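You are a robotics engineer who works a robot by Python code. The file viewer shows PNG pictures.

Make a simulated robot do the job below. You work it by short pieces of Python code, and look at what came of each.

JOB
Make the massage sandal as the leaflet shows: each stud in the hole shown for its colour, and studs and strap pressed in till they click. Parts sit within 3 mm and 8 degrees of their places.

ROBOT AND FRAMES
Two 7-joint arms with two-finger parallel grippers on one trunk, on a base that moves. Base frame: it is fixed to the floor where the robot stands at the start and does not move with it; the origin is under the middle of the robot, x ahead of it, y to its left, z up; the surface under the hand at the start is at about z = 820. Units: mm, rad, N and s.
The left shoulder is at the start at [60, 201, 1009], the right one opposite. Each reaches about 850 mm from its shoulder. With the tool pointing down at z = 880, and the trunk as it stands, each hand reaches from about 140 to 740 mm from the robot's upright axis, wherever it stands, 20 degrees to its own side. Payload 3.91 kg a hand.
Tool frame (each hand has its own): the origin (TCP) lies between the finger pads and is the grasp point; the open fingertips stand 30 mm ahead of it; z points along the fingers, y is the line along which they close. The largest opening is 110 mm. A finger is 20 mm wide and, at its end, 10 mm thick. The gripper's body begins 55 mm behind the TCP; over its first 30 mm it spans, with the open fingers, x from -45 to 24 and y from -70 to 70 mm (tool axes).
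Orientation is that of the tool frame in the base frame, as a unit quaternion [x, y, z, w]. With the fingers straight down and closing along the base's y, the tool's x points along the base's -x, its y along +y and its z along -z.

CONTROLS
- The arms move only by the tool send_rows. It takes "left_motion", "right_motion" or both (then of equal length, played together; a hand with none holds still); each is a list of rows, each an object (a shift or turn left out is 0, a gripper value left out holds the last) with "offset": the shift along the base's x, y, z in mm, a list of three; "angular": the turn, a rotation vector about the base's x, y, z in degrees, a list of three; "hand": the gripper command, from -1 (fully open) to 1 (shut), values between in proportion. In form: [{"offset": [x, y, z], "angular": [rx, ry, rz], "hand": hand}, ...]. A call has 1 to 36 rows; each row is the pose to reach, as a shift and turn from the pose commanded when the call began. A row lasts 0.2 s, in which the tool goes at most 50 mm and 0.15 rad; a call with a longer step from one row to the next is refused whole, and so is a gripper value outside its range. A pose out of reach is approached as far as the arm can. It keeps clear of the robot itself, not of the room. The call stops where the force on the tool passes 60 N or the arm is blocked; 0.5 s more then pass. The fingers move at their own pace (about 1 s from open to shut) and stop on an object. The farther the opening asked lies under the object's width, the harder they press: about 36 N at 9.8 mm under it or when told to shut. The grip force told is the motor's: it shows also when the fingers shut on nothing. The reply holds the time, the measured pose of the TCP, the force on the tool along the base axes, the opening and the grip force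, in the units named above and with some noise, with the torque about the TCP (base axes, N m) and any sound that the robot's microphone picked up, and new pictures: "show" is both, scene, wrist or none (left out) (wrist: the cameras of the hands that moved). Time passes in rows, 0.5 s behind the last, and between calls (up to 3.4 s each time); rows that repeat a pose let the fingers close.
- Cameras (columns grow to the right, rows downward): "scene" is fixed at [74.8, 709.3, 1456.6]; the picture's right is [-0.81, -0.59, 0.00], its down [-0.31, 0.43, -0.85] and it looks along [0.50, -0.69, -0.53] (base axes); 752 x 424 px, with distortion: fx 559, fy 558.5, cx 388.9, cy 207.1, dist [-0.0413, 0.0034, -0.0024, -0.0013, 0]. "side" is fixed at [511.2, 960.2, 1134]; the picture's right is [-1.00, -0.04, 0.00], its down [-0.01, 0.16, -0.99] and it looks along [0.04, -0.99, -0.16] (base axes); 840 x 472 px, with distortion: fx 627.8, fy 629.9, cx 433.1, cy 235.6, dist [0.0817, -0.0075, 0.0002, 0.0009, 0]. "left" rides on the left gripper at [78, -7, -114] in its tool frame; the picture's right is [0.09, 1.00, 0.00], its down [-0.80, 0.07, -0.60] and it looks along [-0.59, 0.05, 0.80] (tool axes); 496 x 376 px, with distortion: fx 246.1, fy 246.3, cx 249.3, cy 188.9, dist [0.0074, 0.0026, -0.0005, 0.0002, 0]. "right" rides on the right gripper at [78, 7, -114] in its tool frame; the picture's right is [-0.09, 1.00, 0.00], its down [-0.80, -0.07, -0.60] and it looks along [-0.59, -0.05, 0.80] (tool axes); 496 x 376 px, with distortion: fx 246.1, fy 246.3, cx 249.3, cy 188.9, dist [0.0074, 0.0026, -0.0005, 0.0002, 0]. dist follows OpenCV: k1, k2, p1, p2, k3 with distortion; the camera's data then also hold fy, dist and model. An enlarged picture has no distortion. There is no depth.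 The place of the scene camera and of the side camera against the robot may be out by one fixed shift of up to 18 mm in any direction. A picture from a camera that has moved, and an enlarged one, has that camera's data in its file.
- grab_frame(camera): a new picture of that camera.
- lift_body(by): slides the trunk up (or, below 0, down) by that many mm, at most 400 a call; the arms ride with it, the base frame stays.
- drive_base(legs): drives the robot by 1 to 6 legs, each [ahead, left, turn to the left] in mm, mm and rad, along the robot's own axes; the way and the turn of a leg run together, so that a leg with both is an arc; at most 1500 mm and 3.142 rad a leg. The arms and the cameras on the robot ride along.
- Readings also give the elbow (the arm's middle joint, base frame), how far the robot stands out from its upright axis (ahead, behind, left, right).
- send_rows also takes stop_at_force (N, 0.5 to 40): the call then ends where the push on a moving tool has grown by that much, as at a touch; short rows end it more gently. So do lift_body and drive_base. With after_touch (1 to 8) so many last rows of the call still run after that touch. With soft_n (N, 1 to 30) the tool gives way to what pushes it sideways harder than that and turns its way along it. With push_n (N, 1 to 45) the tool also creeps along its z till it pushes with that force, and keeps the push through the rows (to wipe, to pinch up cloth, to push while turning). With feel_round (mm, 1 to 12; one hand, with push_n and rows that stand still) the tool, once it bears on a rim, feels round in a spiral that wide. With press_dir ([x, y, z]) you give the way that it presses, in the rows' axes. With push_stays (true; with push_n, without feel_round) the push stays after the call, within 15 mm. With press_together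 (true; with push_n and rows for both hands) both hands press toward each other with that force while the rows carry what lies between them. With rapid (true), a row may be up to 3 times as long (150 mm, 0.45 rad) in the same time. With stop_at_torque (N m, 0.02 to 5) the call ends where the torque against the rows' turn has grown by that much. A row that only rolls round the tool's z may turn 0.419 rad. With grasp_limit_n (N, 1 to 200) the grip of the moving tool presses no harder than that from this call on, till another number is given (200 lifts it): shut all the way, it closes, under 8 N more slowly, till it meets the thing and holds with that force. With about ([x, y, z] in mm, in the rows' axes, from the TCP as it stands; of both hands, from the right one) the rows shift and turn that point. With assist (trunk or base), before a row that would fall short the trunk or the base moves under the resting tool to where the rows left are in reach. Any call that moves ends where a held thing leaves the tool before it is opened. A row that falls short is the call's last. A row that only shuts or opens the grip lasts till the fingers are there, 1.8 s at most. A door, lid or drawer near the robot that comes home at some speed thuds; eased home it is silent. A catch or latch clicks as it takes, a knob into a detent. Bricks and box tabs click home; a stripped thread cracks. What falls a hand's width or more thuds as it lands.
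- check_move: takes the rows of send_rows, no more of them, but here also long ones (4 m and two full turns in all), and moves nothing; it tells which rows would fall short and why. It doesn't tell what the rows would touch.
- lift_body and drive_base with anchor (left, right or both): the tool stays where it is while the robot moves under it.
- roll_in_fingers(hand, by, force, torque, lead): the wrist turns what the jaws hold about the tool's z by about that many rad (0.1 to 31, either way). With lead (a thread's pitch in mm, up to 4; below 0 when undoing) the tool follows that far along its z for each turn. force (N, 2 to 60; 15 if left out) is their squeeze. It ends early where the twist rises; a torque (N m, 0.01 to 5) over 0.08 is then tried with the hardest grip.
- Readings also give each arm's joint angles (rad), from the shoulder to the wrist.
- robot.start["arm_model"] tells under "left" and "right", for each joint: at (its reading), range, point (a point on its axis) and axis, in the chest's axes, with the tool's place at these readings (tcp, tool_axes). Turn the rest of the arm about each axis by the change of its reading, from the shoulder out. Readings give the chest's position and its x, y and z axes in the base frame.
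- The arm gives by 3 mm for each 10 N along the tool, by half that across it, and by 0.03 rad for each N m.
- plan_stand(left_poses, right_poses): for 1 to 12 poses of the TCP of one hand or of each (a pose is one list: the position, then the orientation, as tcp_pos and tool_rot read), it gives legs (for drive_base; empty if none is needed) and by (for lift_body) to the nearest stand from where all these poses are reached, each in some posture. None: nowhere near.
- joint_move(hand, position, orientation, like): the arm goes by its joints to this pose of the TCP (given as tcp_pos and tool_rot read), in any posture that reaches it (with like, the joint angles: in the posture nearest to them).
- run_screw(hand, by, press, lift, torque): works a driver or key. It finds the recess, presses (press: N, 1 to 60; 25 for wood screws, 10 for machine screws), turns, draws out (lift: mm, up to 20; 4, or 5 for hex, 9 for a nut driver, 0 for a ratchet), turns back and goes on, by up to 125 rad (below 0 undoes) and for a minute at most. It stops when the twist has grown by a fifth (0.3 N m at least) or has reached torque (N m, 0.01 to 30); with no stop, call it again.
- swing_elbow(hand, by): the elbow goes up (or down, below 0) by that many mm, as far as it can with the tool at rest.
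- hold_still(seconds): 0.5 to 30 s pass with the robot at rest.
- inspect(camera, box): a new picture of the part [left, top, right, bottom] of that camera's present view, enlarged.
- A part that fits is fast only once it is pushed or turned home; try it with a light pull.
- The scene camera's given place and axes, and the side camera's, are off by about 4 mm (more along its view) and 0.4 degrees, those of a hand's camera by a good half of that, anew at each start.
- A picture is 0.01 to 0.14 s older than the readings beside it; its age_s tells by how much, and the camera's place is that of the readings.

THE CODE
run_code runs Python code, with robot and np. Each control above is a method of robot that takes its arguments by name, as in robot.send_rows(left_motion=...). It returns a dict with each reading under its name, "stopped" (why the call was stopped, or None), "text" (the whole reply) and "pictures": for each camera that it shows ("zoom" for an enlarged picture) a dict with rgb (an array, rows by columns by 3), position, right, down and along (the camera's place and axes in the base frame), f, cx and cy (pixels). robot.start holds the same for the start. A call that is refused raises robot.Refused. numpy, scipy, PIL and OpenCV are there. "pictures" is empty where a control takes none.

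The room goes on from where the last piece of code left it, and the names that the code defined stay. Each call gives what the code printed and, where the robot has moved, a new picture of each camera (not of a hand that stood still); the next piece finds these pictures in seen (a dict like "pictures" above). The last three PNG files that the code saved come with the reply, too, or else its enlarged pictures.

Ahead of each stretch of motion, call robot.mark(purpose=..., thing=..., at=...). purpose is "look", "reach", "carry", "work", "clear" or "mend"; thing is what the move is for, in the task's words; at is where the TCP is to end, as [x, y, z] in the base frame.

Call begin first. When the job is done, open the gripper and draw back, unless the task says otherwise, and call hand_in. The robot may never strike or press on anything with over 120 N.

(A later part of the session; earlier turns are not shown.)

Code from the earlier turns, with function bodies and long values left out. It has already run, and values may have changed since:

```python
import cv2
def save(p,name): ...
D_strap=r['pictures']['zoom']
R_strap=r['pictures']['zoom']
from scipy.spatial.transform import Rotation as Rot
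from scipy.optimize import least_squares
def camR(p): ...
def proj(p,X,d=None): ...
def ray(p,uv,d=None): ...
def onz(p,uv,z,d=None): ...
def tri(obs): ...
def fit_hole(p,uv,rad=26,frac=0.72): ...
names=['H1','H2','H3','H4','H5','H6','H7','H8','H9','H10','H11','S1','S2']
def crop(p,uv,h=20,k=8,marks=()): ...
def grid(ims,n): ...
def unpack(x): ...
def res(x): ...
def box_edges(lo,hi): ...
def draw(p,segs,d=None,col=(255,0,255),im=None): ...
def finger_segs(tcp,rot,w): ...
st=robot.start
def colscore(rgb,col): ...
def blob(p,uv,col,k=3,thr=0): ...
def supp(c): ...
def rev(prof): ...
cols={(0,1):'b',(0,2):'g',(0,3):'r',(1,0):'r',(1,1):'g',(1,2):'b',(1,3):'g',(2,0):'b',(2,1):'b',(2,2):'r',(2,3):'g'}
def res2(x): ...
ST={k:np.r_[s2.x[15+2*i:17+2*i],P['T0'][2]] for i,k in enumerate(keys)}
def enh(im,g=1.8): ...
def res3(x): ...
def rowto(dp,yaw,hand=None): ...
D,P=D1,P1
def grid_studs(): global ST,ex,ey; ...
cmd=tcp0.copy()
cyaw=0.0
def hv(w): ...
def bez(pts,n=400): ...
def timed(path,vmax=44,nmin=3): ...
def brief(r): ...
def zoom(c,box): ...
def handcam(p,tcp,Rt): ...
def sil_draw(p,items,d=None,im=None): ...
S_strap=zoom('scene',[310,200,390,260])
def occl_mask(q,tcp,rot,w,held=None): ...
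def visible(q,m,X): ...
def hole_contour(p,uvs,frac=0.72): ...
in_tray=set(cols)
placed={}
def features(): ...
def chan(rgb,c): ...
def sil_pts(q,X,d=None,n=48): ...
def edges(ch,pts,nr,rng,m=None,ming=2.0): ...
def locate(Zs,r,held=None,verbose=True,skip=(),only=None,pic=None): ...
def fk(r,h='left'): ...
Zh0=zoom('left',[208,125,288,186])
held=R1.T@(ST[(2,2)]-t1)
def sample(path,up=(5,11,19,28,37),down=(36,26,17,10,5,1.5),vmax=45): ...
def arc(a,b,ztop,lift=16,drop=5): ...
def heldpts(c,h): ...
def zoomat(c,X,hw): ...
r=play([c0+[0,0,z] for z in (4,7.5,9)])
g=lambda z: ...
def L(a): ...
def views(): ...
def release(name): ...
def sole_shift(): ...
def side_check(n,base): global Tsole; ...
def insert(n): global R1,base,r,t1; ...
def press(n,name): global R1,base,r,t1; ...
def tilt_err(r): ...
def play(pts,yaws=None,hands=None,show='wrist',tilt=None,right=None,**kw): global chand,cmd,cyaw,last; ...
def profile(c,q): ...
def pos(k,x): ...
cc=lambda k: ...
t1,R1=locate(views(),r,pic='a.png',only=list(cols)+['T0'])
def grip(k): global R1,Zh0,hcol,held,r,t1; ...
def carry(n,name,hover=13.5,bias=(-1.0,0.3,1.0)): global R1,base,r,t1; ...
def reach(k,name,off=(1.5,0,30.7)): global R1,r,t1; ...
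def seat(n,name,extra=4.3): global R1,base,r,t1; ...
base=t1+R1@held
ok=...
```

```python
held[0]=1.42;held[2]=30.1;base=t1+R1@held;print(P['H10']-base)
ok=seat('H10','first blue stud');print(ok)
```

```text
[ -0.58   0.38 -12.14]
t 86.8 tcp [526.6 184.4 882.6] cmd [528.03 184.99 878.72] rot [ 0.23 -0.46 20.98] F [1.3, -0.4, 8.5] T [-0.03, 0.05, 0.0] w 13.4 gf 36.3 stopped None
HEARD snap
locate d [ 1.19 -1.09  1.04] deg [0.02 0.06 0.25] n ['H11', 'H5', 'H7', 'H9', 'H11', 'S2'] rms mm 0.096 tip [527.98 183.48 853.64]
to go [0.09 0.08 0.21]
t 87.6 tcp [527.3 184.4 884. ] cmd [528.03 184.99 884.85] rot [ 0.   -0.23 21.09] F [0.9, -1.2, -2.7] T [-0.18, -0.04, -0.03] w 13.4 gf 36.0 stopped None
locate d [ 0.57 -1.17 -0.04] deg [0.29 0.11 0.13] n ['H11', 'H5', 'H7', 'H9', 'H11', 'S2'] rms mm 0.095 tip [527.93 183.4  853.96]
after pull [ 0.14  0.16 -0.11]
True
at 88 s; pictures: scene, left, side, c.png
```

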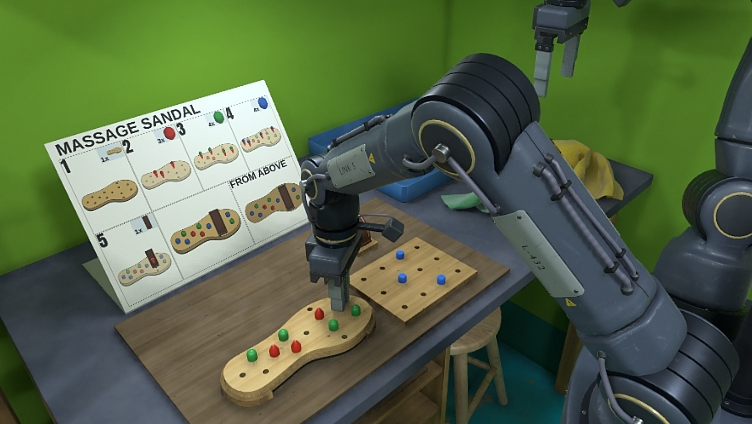

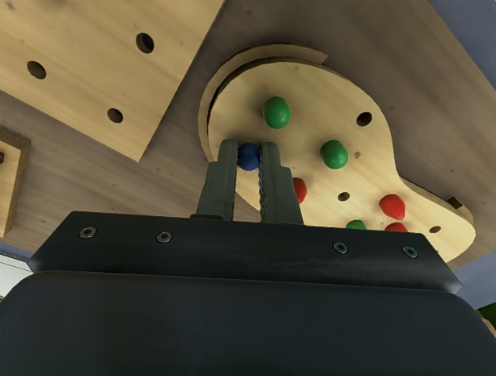

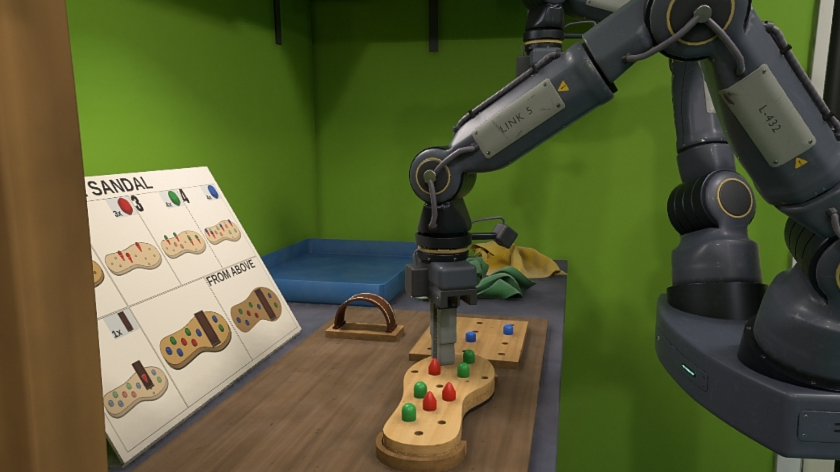

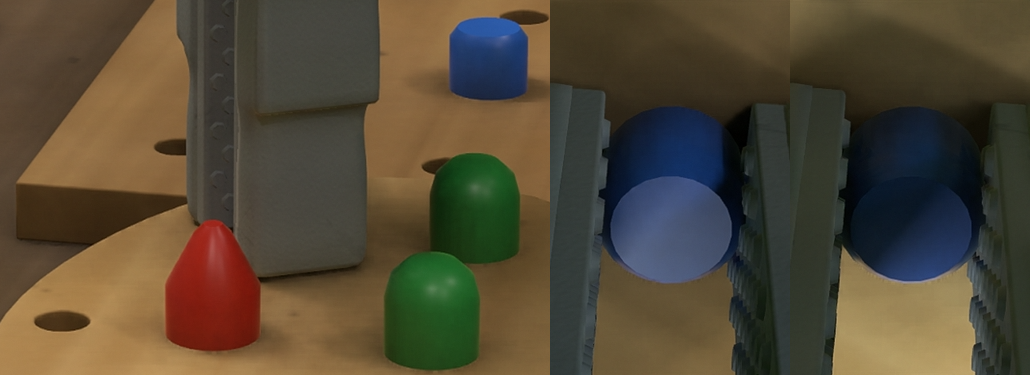

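```python
def grip(k):
    global t1,R1,r,held,Zh0,hcol
    h=R1.T@(ST[k]-t1);want=np.array([h[0],-.15,32.3]);e=h-want
    if abs(e[1])>1.2 or e[2]<-1.6 or e[2]>2.2:
        tg=cmd+R1@e*0.75;r=play([tg,tg],hands=[None,1],show='none')
    else: r=play([cmd.copy()],hands=[1],show='none')
    t1,R1=locate(views(),r,only=list(cols)+['T0'],skip=[k])
    held=R1.T@(ST[k]-t1);print('stud base in tool',held);held[1]=-0.15;hcol=cols[k]
    Zh0=zoom('left',[208,125,288,186]);in_tray.discard(k)
    assert 12<r['left_width']<15
release('first blue stud')
ok=reach((2,1),'second blue stud',off=(1.0,-.2,30.9))
if ok:
    grip((2,1));carry('H7','second blue stud',bias=(-1.2,-0.2,1.3))
```

```text
t 88.3 tcp [527.1 184.5 885.4] cmd [528.03 184.99 884.85] rot [-0.12 -0.12 21.09] F [-0.3, 0.5, -0.1] T [0.03, 0.04, -0.03] w 22.4 gf 0.0 stopped None
t 91.3 tcp [431.8  27.3 872.4] cmd [433.05  27.35 871.46] rot [ 0.   -0.12 21.09] F [0.4, 0.2, 0.2] T [-0.03, -0.01, 0.0] w 25.7 gf 0.0 stopped None
locate d [-0.35  0.45  0.36] deg [ 0.17  0.05 -0.03] n [(2, 0), (2, 1), (1, 0), (2, 0), (2, 3)] rms mm 0.107 tip [431.48  27.85 842.76]
stud in tool [-0.42 -0.49 32.2 ] act-cmd [-1.6  0.4  1.3]
t 92.1 tcp [432.2  27.6 872.8] cmd [433.05  27.35 871.46] rot [ 0.23 -0.12 20.98] F [-0.8, -1.3, -0.4] T [0.0, -0.01, 0.01] w 13.4 gf 36.3 stopped None
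locate d [-0.35  0.17  0.24] deg [0.02 0.04 0.09] n [(2, 0), (1, 0), (2, 0), (2, 3)] rms mm 0.036 tip [431.87  27.91 843.04]
stud base in tool [-0.03 -0.41 32.48]
sole shift [-0.82  0.97] -0.28 10
t 95.1 tcp [527.7 263.7 899.7] cmd [528.92 262.96 898.42] rot [ 0.23 -0.12 20.98] F [0.7, -0.2, -0.4] T [0.0, -0.02, 0.03] w 13.4 gf 35.4 stopped None
locate d [ 0.86 -2.27  0.85] deg [-0.05  0.07  0.33] n ['H4', 'H5', 'H8', 'H9', 'S1', 'H8', 'H9', 'H10', 'S1', 'H1', 'H2', 'H3', 'H4', 'H5'] rms mm 0.08 tip [528.56 261.53 870.56]
to go [  0.03   0.26 -14.33] act-cmd [-1.23 -0.57  2.13]
sole shift [-0.82  0.96] -0.28 8
at 95 s; pictures: scene, left, side, a.png, b.png
```

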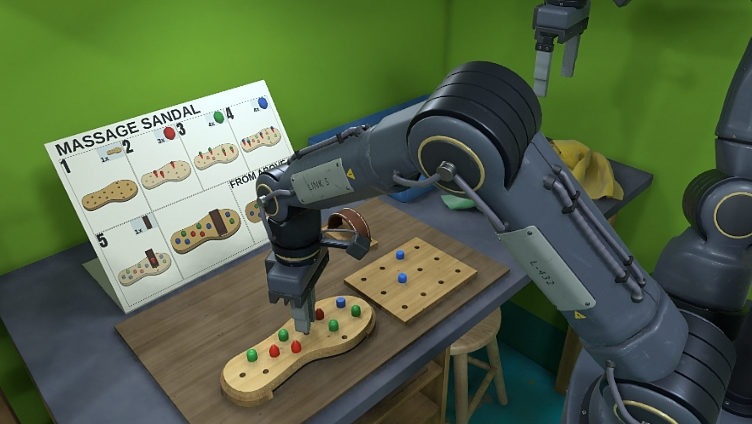

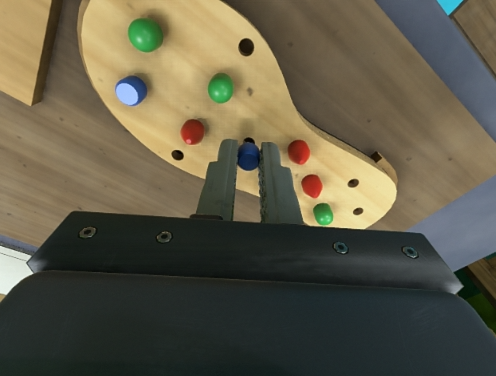

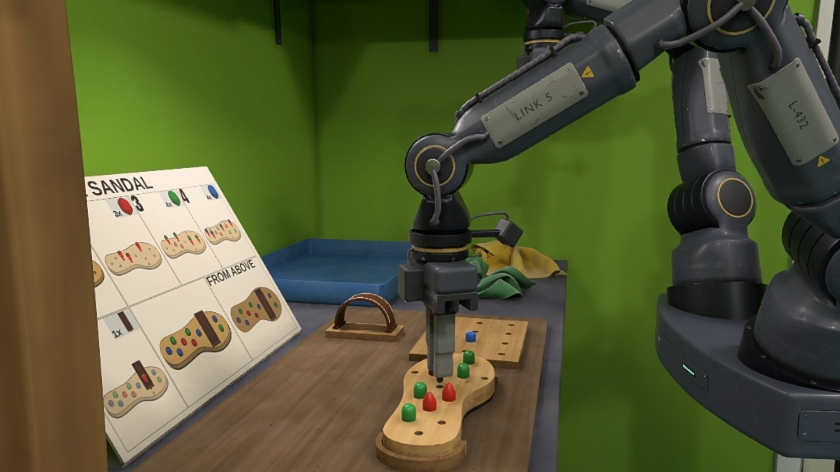

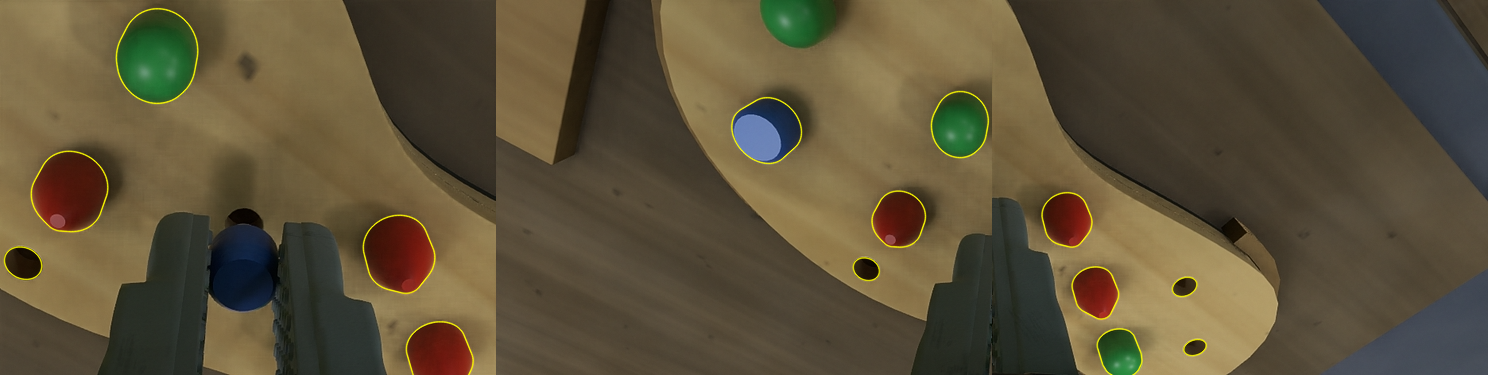

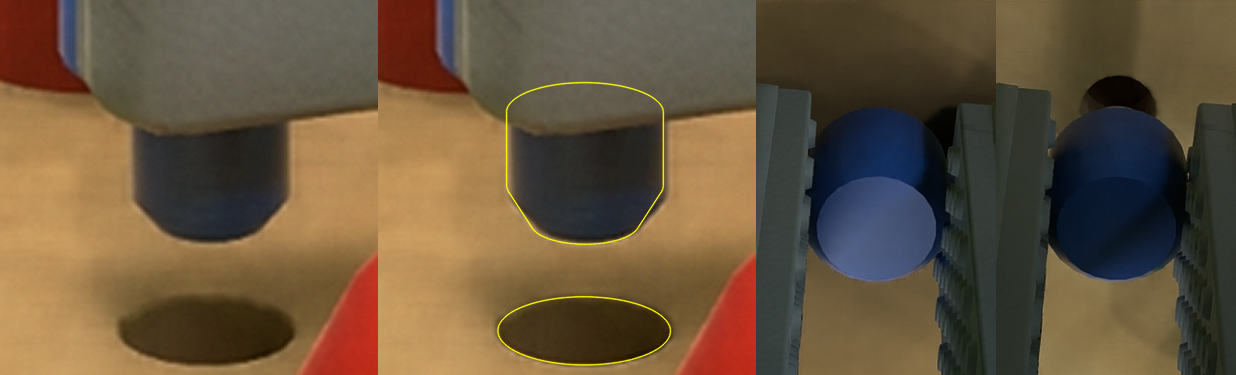

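```python
held[0]+=.2;base=t1+R1@held
ok=seat('H7','second blue stud');print(ok)
if ok:
    release('second blue stud')
    ok=reach((1,2),'third blue stud',off=(1.3,-.1,30.9))
    if ok:
        grip((1,2));carry('H2','third blue stud',bias=(-1.4,-0.4,1.3))
```

```text
t 96.8 tcp [527.5 262.7 885.3] cmd [529.14 263.29 879.79] rot [ 0.12 -0.23 20.98] F [0.1, 1.3, 10.6] T [0.01, 0.0, 0.01] w 13.4 gf 36.1 stopped None
HEARD snap
locate d [ 1.07 -1.07  0.65] deg [ 0.07 -0.03  0.29] n ['H5', 'H8', 'H9', 'H8', 'H9', 'H10', 'S1', 'H2', 'H4', 'H5'] rms mm 0.071 tip [528.7  261.75 855.95]
to go [0.07 0.11 0.27]
t 97.3 tcp [527.6 262.9 885.3] cmd [529.14 263.29 886.72] rot [ 0.    0.   20.98] F [1.0, -3.6, -2.9] T [-0.07, -0.03, 0.03] w 13.4 gf 35.6 stopped None
locate d [ 1.1  -1.15  0.65] deg [ 0.04 -0.03  0.26] n ['H5', 'H8', 'H9', 'H8', 'H9', 'H10', 'S1', 'H2', 'H4', 'H5'] rms mm 0.074 tip [528.71 261.77 855.95]
after pull [0.07 0.09 0.27]
True
t 99.0 tcp [525.7 263.4 884.8] cmd [529.14 263.29 886.72] rot [ 0.    0.   21.09] F [-0.4, 0.0, -1.0] T [0.0, -0.01, -0.04] w 22.7 gf 0.0 stopped None
t 101.9 tcp [487.9  62.2 872.1] cmd [490.34  62.87 871.46] rot [ 0.    0.   20.98] F [-0.6, 0.2, 0.1] T [0.01, 0.04, 0.0] w 25.4 gf 0.1 stopped None
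locate d [0.37 0.34 0.54] deg [0.06 0.08 0.01] n [(1, 1), (1, 2), (2, 2), 'T0', (0, 1), (1, 0), (1, 1), (2, 2), (2, 3)] rms mm 0.109 tip [488.23  62.57 842.64]
stud in tool [-0.89  0.08 32.08] act-cmd [-2.06 -0.33  1.18]
t 102.7 tcp [488.2  61.7 871.7] cmd [490.34  62.87 871.46] rot [ 0.12  0.   20.98] F [-0.5, 0.2, -0.2] T [0.01, 0.0, -0.02] w 13.5 gf 36.8 stopped None
locate d [0.38 0.68 0.5 ] deg [0.03 0.08 0.02] n [(1, 1), (2, 2), 'T0', (0, 1), (1, 0), (1, 1), (2, 2), (2, 3)] rms mm 0.07 tip [488.53  62.46 842.2 ]
stud base in tool [-0.66  0.29 31.64]
sole shift [-0.91  0.92] -0.23 8
t 106.0 tcp [521.  353.  899.2] cmd [523.42 352.06 897.58] rot [ 0.    0.   20.98] F [1.0, 0.3, -0.5] T [0.04, -0.03, 0.01] w 13.5 gf 36.0 stopped None
locate d [ 1.8  -1.19  0.06] deg [-0.04  0.    0.21] n ['H4', 'H4', 'H5', 'H6', 'H7', 'H8', 'S1'] rms mm 0.103 tip [522.8  351.79 869.26]
to go [ -0.2   -1.06 -13.88] act-cmd [-1.2   0.68  1.68]
sole shift [-0.9   0.91] -0.23 7
at 106 s; pictures: scene, left, side, c.png, a.png, b.png
```

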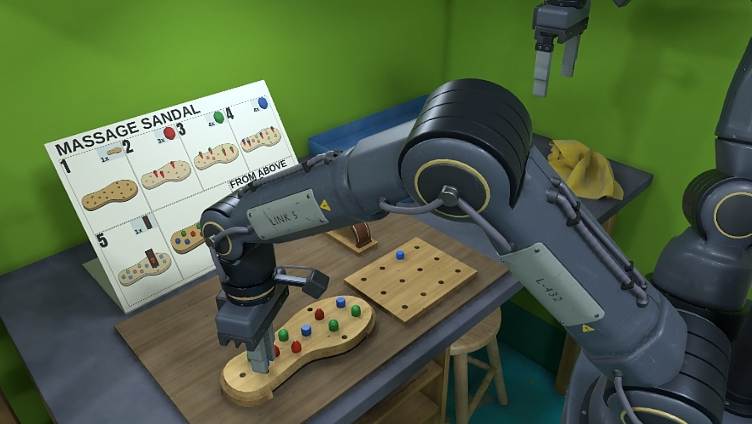

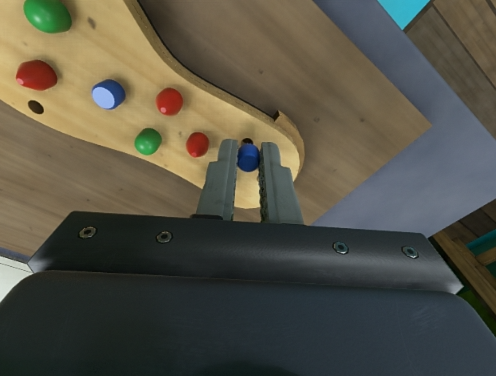

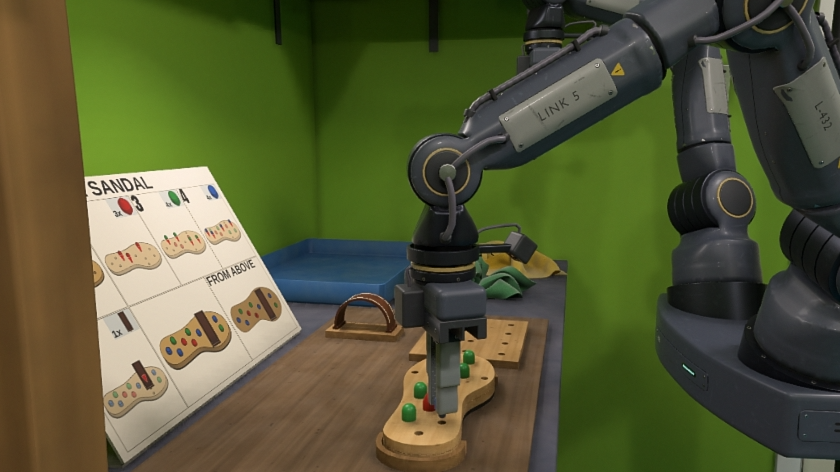

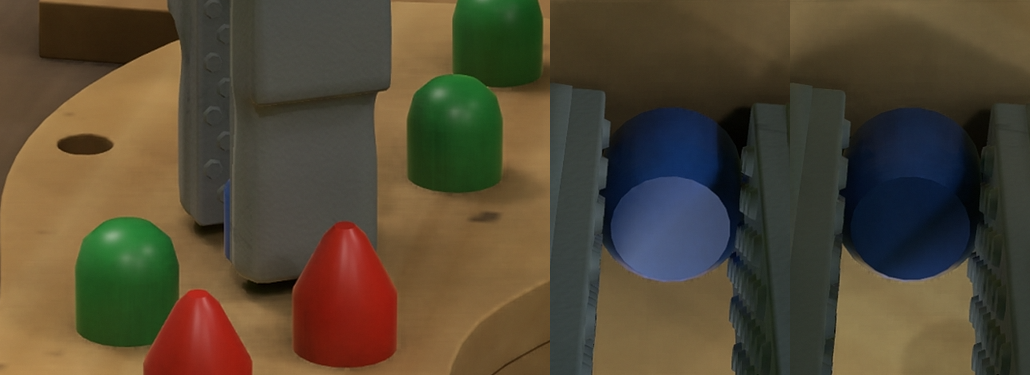

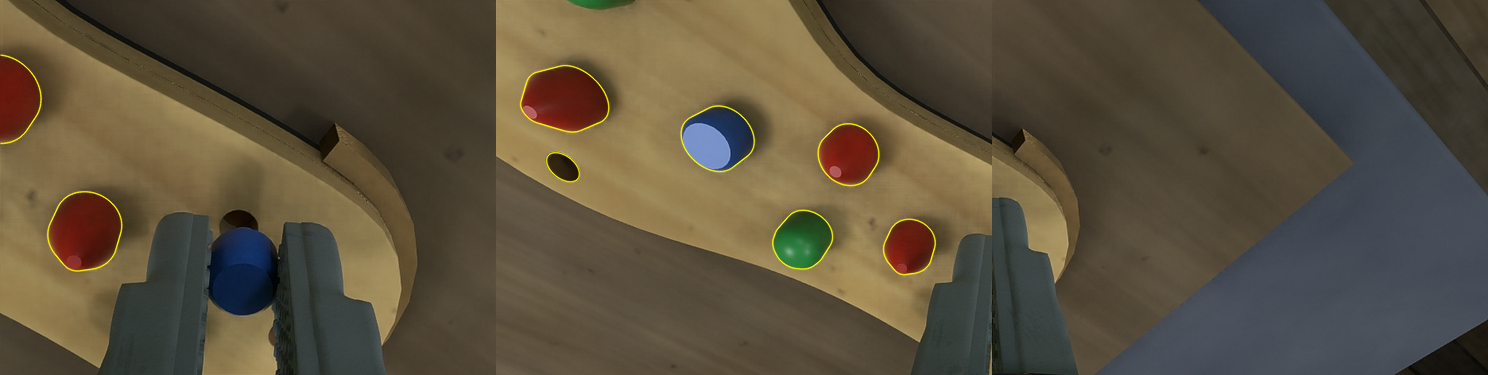

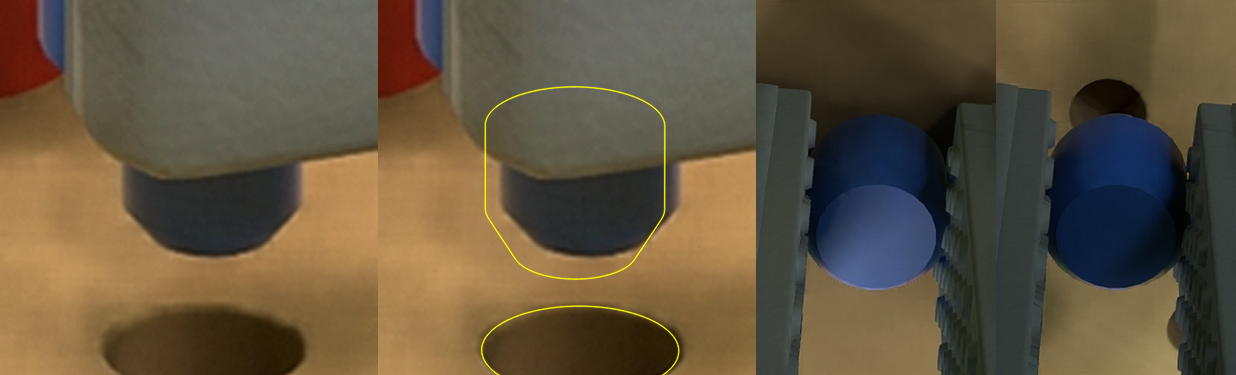

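```python
base=base+[-.65,-.25,.9]
ok=seat('H2','third blue stud');print(ok)
if ok:
    release('third blue stud')
    ok=reach((0,1),'fourth blue stud',off=(1.7,0.3,30.9))
    if ok:
        grip((0,1));carry('H1','fourth blue stud',bias=(-1.9,0.0,1.4))
```

```text
t 107.7 tcp [523.6 351.6 884.6] cmd [523.87 351.25 878.5 ] rot [ 0.23 -0.35 20.98] F [-0.7, -0.1, 12.2] T [0.03, 0.02, -0.01] w 13.5 gf 35.9 stopped None
HEARD snap
locate d [-0.56 -0.85 -0.15] deg [-0.24  0.02  0.11] n ['H4', 'H4', 'H5', 'H6', 'H7', 'H8', 'S1'] rms mm 0.111 tip [523.19 350.77 854.45]
to go [-0.59 -0.05  0.92]
t 108.3 tcp [523.7 351.6 884.6] cmd [523.87 351.25 886.04] rot [ 0.12 -0.12 20.98] F [2.1, -0.4, -1.8] T [0.01, -0.03, 0.04] w 13.5 gf 35.8 stopped None
locate d [-0.54 -0.79 -0.14] deg [-0.2   0.02  0.1 ] n ['H4', 'H4', 'H5', 'H6', 'H7', 'H8', 'S1'] rms mm 0.109 tip [523.19 350.78 854.46]
after pull [-0.59 -0.06  0.92]
True
t 109.5 tcp [521.2 352.7 886.1] cmd [523.87 351.25 886.04] rot [ 0.12  0.   20.98] F [-0.3, -0.2, 0.1] T [0.01, -0.01, 0.01] w 22.5 gf 0.0 stopped None
t 113.0 tcp [531.8  10.7 871.8] cmd [531.95  10.19 871.46] rot [ 0.12  0.   20.98] F [0.7, 0.1, 1.1] T [-0.02, 0.01, -0.03] w 25.3 gf 0.0 stopped None
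locate d [-0.53  0.7   0.09] deg [0.02 0.13 0.11] n ['T0', (0, 1), (1, 1), 'T0', (0, 3), (1, 1), (1, 2), (1, 3), (2, 2), (2, 3)] rms mm 0.079 tip [531.2   11.47 841.89]
stud in tool [ 1.45 -1.13 31.33] act-cmd [-0.67  1.21  0.43]
t 113.8 tcp [532.1  10.7 871.9] cmd [531.95  10.19 871.46] rot [ 0.35 -0.12 20.98] F [0.1, -0.3, 1.6] T [-0.01, -0.01, 0.0] w 13.5 gf 36.4 stopped None
locate d [-0.67  0.68 -0.08] deg [-0.02  0.06  0.08] n ['T0', (1, 1), 'T0', (0, 3), (1, 1), (1, 2), (1, 3), (2, 2), (2, 3)] rms mm 0.046 tip [531.43  11.56 841.82]
stud base in tool [ 1.7  -1.13 31.26]
sole shift [-0.99  0.69] -0.14 6
t 117.5 tcp [545.7 375.8 897.2] cmd [547.35 375.74 897.1 ] rot [ 0.23 -0.12 20.98] F [0.2, 0.5, -0.3] T [-0.02, -0.01, 0.01] w 13.5 gf 36.1 stopped None
locate d [ 1.4  -0.11  1.16] deg [-0.14  0.5  -0.01] n ['H2', 'H3', 'H2', 'H3', 'H4', 'H5', 'H6'] rms mm 0.164 tip [546.88 375.75 868.37]
to go [ -0.68  -0.65 -13.38] act-cmd [-0.98  0.59  1.27]
sole shift [-1.01  0.7 ] -0.1 3
at 118 s; pictures: scene, left, side, c.png, a.png, b.png
```

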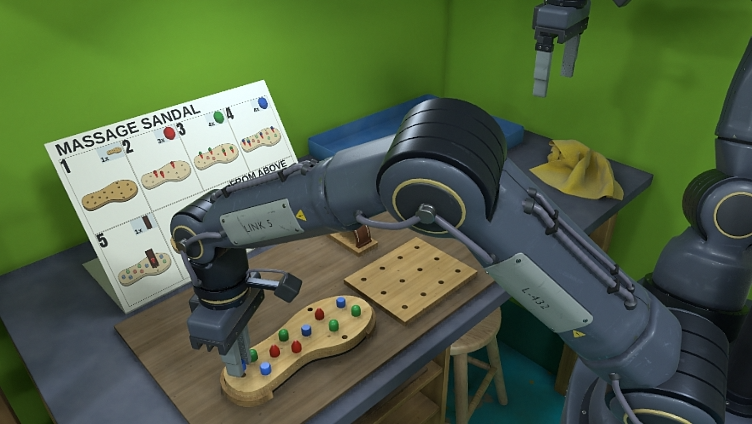

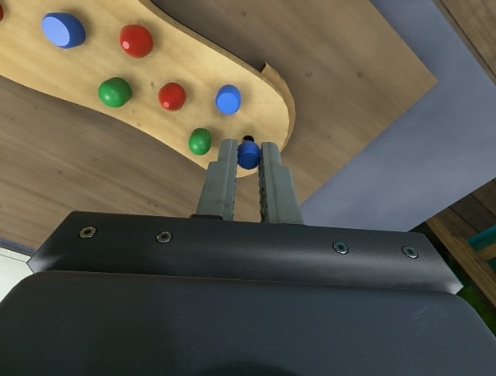

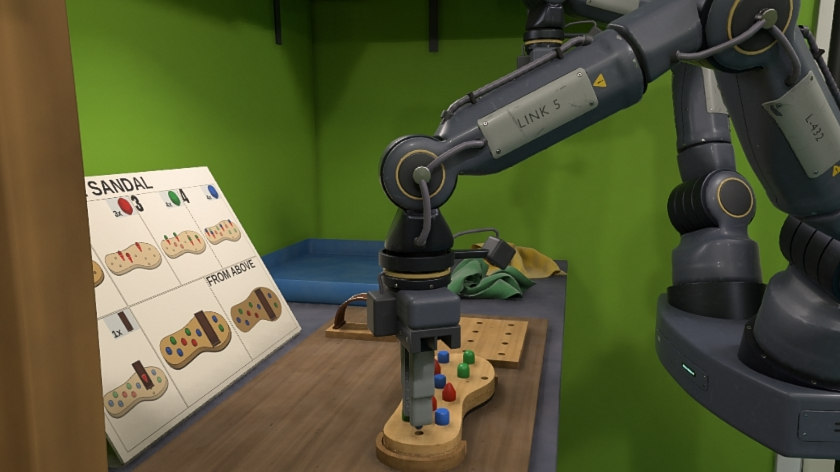

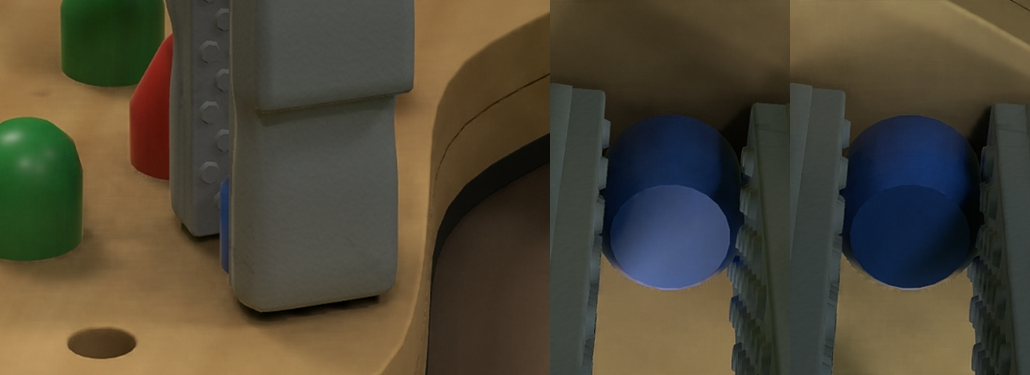

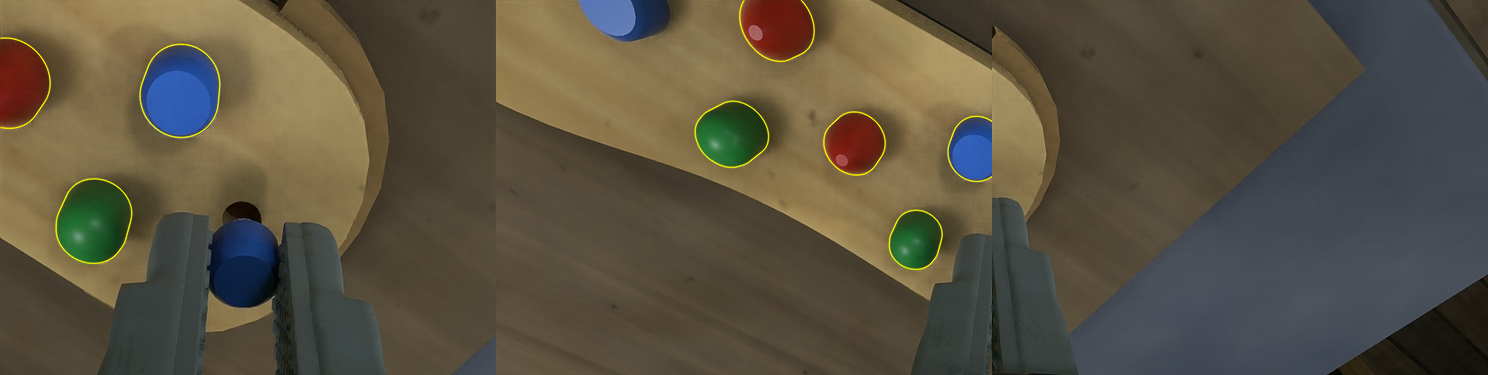

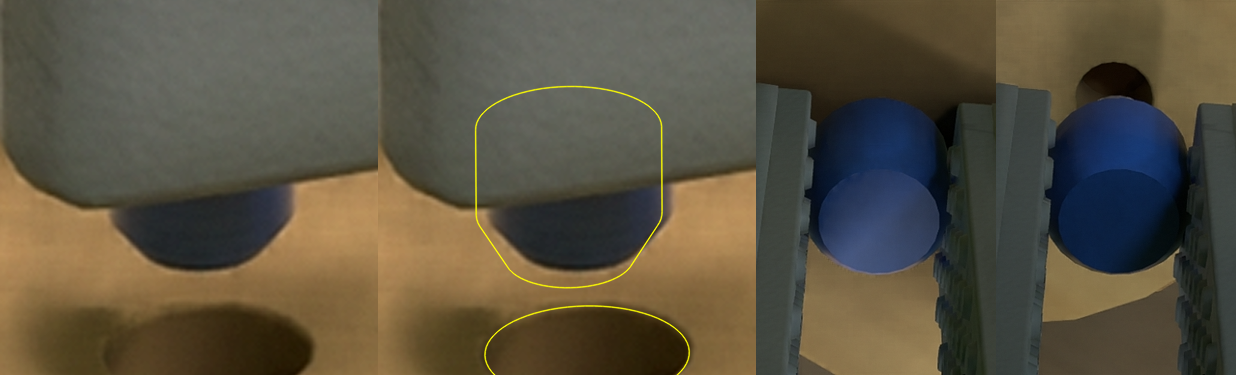

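```python
base=base+[-.45,-.15,.7]
ok=seat('H1','fourth blue stud');print(ok)
save(S_strap,'a.png');save(D_strap,'b.png')
```

```text
t 119.2 tcp [546.2 375.9 883.3] cmd [547.13 375.24 878.72] rot [ 0.46 -0.58 20.98] F [-0.1, 0.5, 13.5] T [0.05, 0.04, 0.0] w 13.5 gf 36.5 stopped None
HEARD snap
locate d [ 0.29 -1.    0.87] deg [-0.24  0.38  0.04] n ['H2', 'H3', 'H2', 'H3', 'H4', 'H5', 'H6'] rms mm 0.139 tip [546.54 375.06 854.17]
to go [-0.35  0.03  0.83]
t 120.1 tcp [546.  375.8 887.3] cmd [547.13 375.24 886.75] rot [ 0.46 -0.23 20.98] F [0.3, 0.6, -3.1] T [0.14, -0.08, -0.01] w 13.5 gf 36.5 stopped None
locate d [ 0.52 -0.44 -3.05] deg [-1.1   0.22  0.05] n ['H2', 'H3', 'H2', 'H3', 'H4', 'H5', 'H6'] rms mm 0.143 tip [546.48 375.04 854.25]
after pull [-0.29  0.06  0.74]
True
at 120 s; pictures: scene, left, side, c.png, a.png, b.png
```

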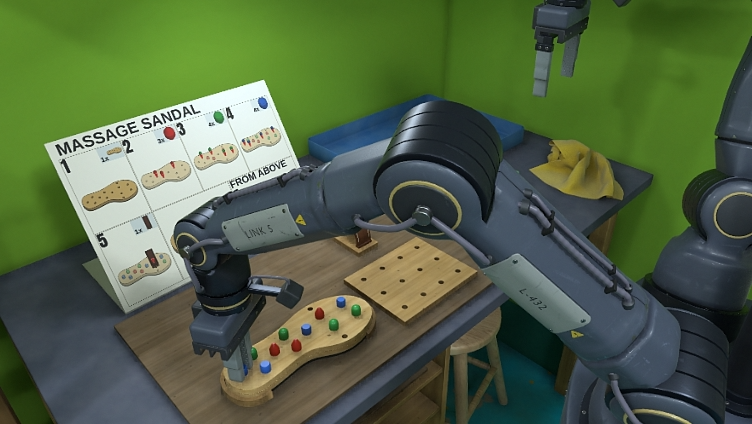

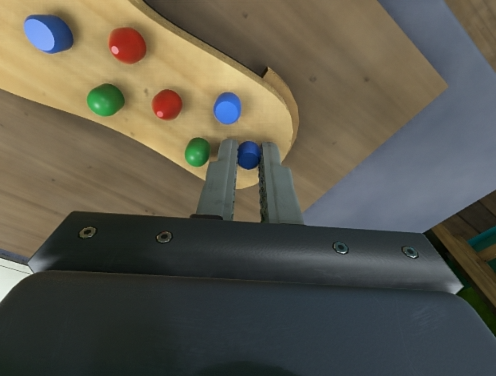

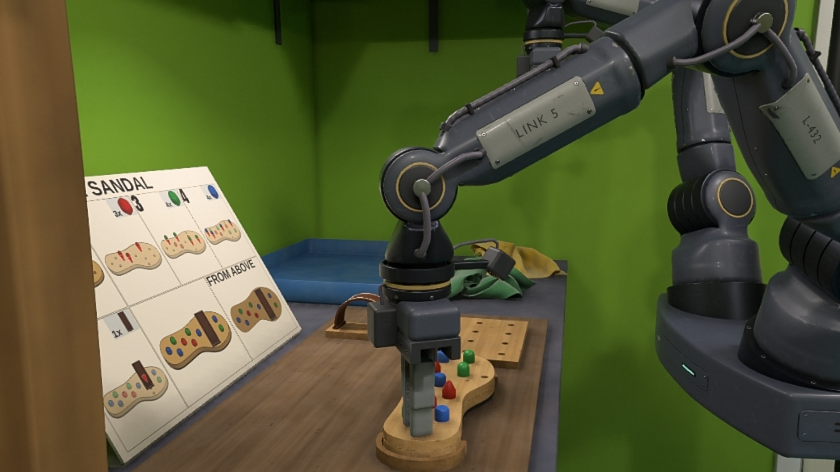

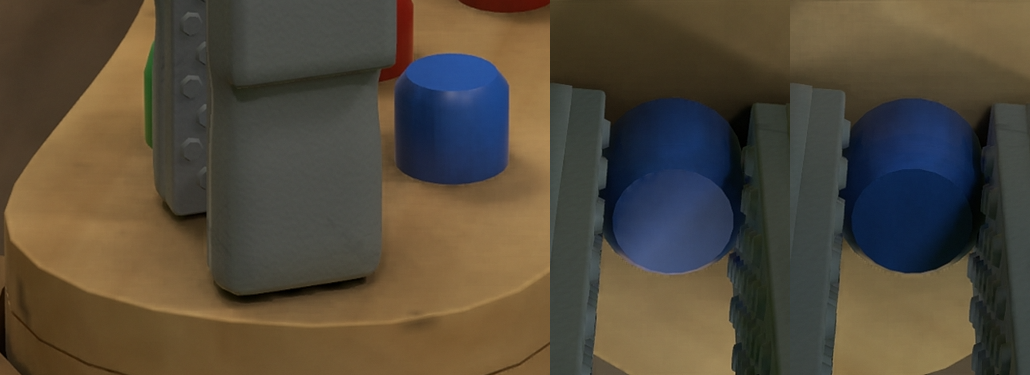

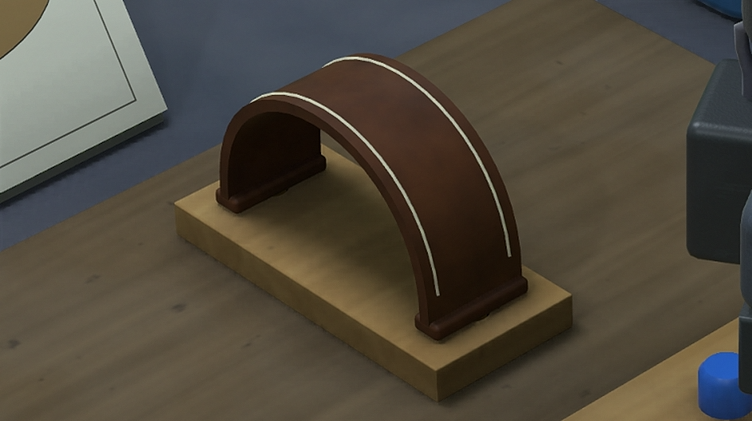

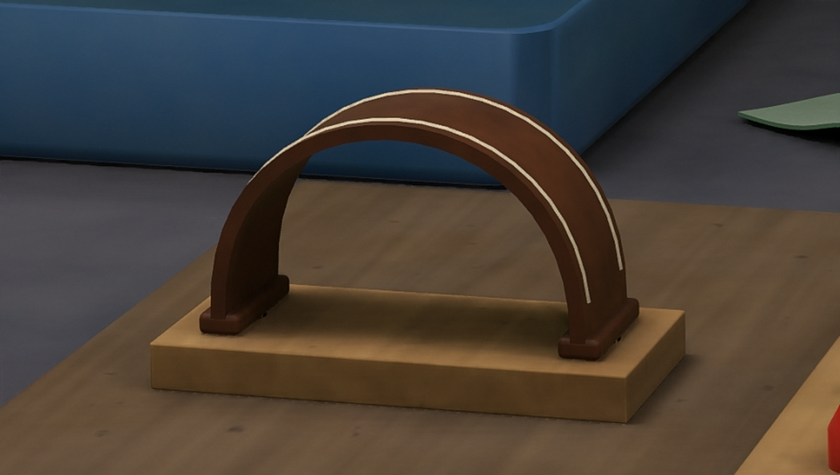

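```python
def T3(a,b,c=None):
    o=[(S_strap,a,D['scene']),(D_strap,b,D['side'])]+([(R_strap,c,D['right'])] if c else [])
    X=tri(o);print(X,[ (proj(p,X,d)[0]-uv) for p,uv,d in o]);return X
B1=T3((174,202.5),(150,344));B2=T3((438,371),(627,377),(335,84));B3=T3((572,293),(685,310),(196,72))
E1=T3((437,295),(589,302),(302,130));E2=T3((510,256),(621,269),(229,125))
Bc=(B1+B3)/2;print('centre',Bc,np.linalg.norm(B1-B2),np.linalg.norm(B3-B2),np.degrees(np.arctan2(*(B1-B2)[[1,0]])),np.linalg.norm(E1-E2))
def stitch_px(Z,box=None):
    f=Z['rgb'].astype(float);g=f[...,1]
    th=g-cv2.morphologyEx(g,cv2.MORPH_OPEN,np.ones((11,11)))
    m=(th>55)&(g>105)
    ys,xs=np.nonzero(m);return np.c_[xs,ys].astype(float)
from scipy.spatial import cKDTree
AA=np.radians(np.linspace(5,175,500))
def arch(a,b,z0,y): return np.c_[a*np.cos(AA),y+0*AA,z0+b*np.sin(AA)]
def Tw(X,x): return X@Rot.from_rotvec([0,0,x[2]]).as_matrix().T+[x[0],x[1],P['T0'][2]]
SP=[(Z,D[c],stitch_px(Z)) for Z,c in ((S_strap,'scene'),(D_strap,'side'),(R_strap,'right'))]
def sdist(uv,px):
    d,i=cKDTree(uv).query(px);i=np.clip(i,1,len(uv)-2);t=uv[i+1]-uv[i-1];t/=np.linalg.norm(t,axis=1,keepdims=True);v=px-uv[i]
    return v[:,0]*t[:,1]-v[:,1]*t[:,0],d
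x=np.array([Bc[0],Bc[1],np.radians(-10.2),45,45,3,14.5])
def stitches(x): return np.r_[arch(x[3],x[4],x[5],x[6]),arch(x[3],x[4],x[5],-x[6])]
for thr in (25,8,4):
    sel=[(Z,d,px[sdist(proj(Z,Tw(stitches(x),x),d),px)[1]<thr]) for Z,d,px in SP]
    so=least_squares(lambda x:np.concatenate([sdist(proj(Z,Tw(stitches(x),x),d),px)[0] for Z,d,px in sel]),x,loss='soft_l1',x_scale=[1,1,.02,1,1,1,1]);x=so.x
    print(x,np.degrees(x[2]),np.sqrt(np.mean(so.fun**2)),[len(s_[2]) for s_ in sel])
XS=x.copy()
def poly(X): return [(X[i],X[i+10]) for i in range(0,len(X)-10,10)]
def strap_segs(T,hw=17):
    s=[]
    for y in (hw,-hw): s+=poly(T(arch(XS[3]-.3,XS[4]-.3,XS[5],y)))
    for sx in (1,-1): s+=[(T(a[None])[0],T(b[None])[0]) for a,b in box_edges((sx*42.4-5,-hw-1,0),(sx*42.4+5,hw+1,4.5))]
    return s
save(draw(S_strap,strap_segs(lambda X:Tw(X,XS)),D['scene']),'a.png');save(draw(D_strap,strap_segs(lambda X:Tw(X,XS)),D['side']),'b.png');save(draw(R_strap,strap_segs(lambda X:Tw(X,XS)),D['right']),'c.png')
p1,p2=st['pictures']['scene'],st['pictures']['side']
print('leaflet',tri([(p1,(264,80),D['scene']),(p2,(207,166),D['side'])]),tri([(p1,(319,216),D['scene']),(p2,(301,329),D['side'])]))
```

```text
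[710.81  22.69 840.24] [array([-0.01, -0.02]), array([0.02, 0.02])]
[600.87  42.47 840.51] [array([-1.32, -0.88]), array([-0.23, -0.52]), array([-0.31, -1.44])]
[592.31  -6.25 840.67] [array([-0.05,  0.59]), array([ 0.24, -0.35]), array([-0.14,  0.33])]
[610.73  29.14 853.29] [array([ 0.04, -0.52]), array([-0.91, -0.21]), array([ 0.14, -0.84])]
[606.13   3.53 853.33] [array([-1.11, -0.67]), array([-0.4 , -0.66]), array([-0.29, -1.41])]
centre [651.56   8.22 840.45] 111.70552503274888 49.47107482479457 -10.200669559282808 26.027040000143675
[651.83   8.56  -0.18  44.01  41.47  10.65  12.99] -10.044116630676577 1.2841766336993816 [1707, 2680, 1194]
[651.81   8.56  -0.18  43.94  41.35  10.77  12.99] -10.05519087512023 0.9682242941315683 [1698, 2675, 1176]
[651.8    8.56  -0.18  43.84  40.99  11.11  12.98] -10.056700498012455 0.941617199868163 [1693, 2659, 1176]
leaflet [ 906.81  -50.04 1085.71] [760.44 -25.35 827.3 ]
at 120 s; pictures: a.png, b.png, c.png
```

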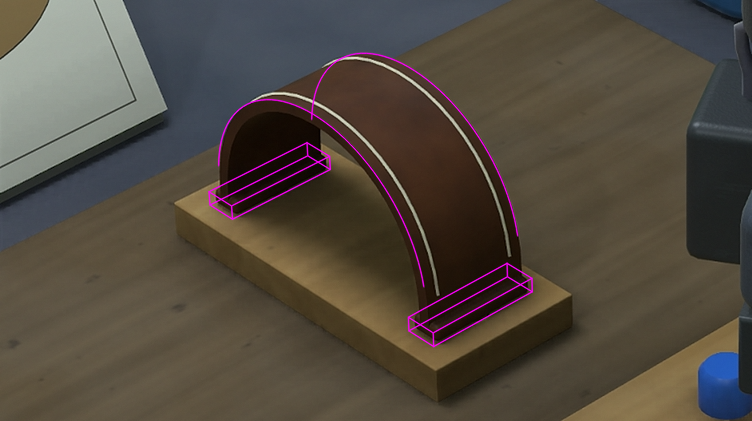

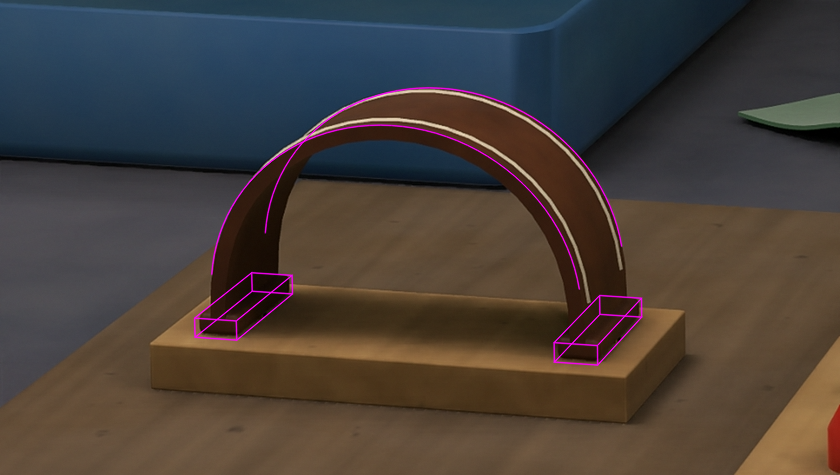

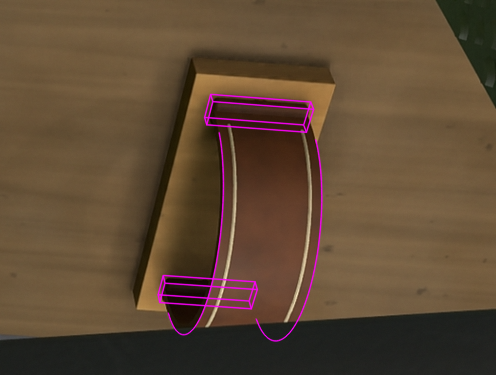

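```python
SC=np.array([XS[0],XS[1],P['T0'][2]]);syaw=np.degrees(XS[2])
tg=SC+[0,0,60]+[1.2,-0.3,-1.2]
pts,e=sample(arc(cmd,tg,962,lift=19,drop=36));print(pts)
ee=np.clip((e-e[2])/(e[-5]-e[2]),0,1);yaws=cyaw+(syaw-cyaw)*ee
chk=robot.check_move(left_motion=[rowto(p-cmd,y-cyaw) for p,y in zip(pts,yaws)])['text'];print(chk)
assert 'every row' in chk
release('fourth blue stud')
robot.mark(purpose='reach',thing='strap',at=L(tg))
te=tilt_err(last);te=Rot.from_euler('z',0,degrees=True).apply(te);print(te)
r=play(pts,yaws=yaws,tilt=ee[:,None]*te,hands=[None]*3+[hv(46)]*(len(pts)-3))
Zv=[zoom('left',[130,0,370,182]),zoom('left',[0,0,240,182]),zoom('left',[256,0,496,182])]
t1,R1=locate(Zv,r,pic='a.png',only=list(cols)+['T0'])
print('strap in tool',R1.T@(SC-t1))
save(zoomat('side',SC+[0,0,35],65),'b.png');save(zoomat('scene',SC+[0,0,35],60),'c.png')
```

```text
[[547.13 375.24 891.75]
 [547.13 375.24 902.75]
 [547.74 373.12 919.72]
 [553.12 354.47 935.35]
 [562.04 323.53 944.89]
 [573.24 284.72 951.36]
 [584.53 245.6  955.29]
 [595.85 206.35 957.68]
 [607.19 167.06 958.86]
 [618.53 127.75 958.92]
 [629.86  88.46 957.7 ]
 [641.17  49.28 954.49]
 [650.04  18.51 948.03]
 [653.     8.26 929.81]
 [653.     8.26 914.36]
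 [653.     8.26 905.27]
 [653.     8.26 900.72]
 [653.     8.26 899.36]]
every row is in reach
t 120.9 tcp [545.3 376.5 889.1] cmd [547.13 375.24 886.75] rot [ 0.46 -0.12 20.98] F [0.5, 0.3, -0.1] T [-0.02, -0.02, -0.01] w 22.3 gf 0.0 stopped None
[-0.47  0.03  0.  ]
t 125.7 tcp [649.5   8.  899.3] cmd [653.     8.26 899.36] rot [-0.34  0.   -9.98] F [0.6, -0.2, -0.1] T [0.0, 0.01, 0.0] w 46.7 gf 0.0 stopped None
locate d [0. 0. 0.] deg [0. 0. 0.] n [] rms mm None tip [649.48   7.82 869.3 ]
strap in tool [-2.14  1.3  58.74]
at 126 s; pictures: scene, left, side, a.png, b.png, c.png
```

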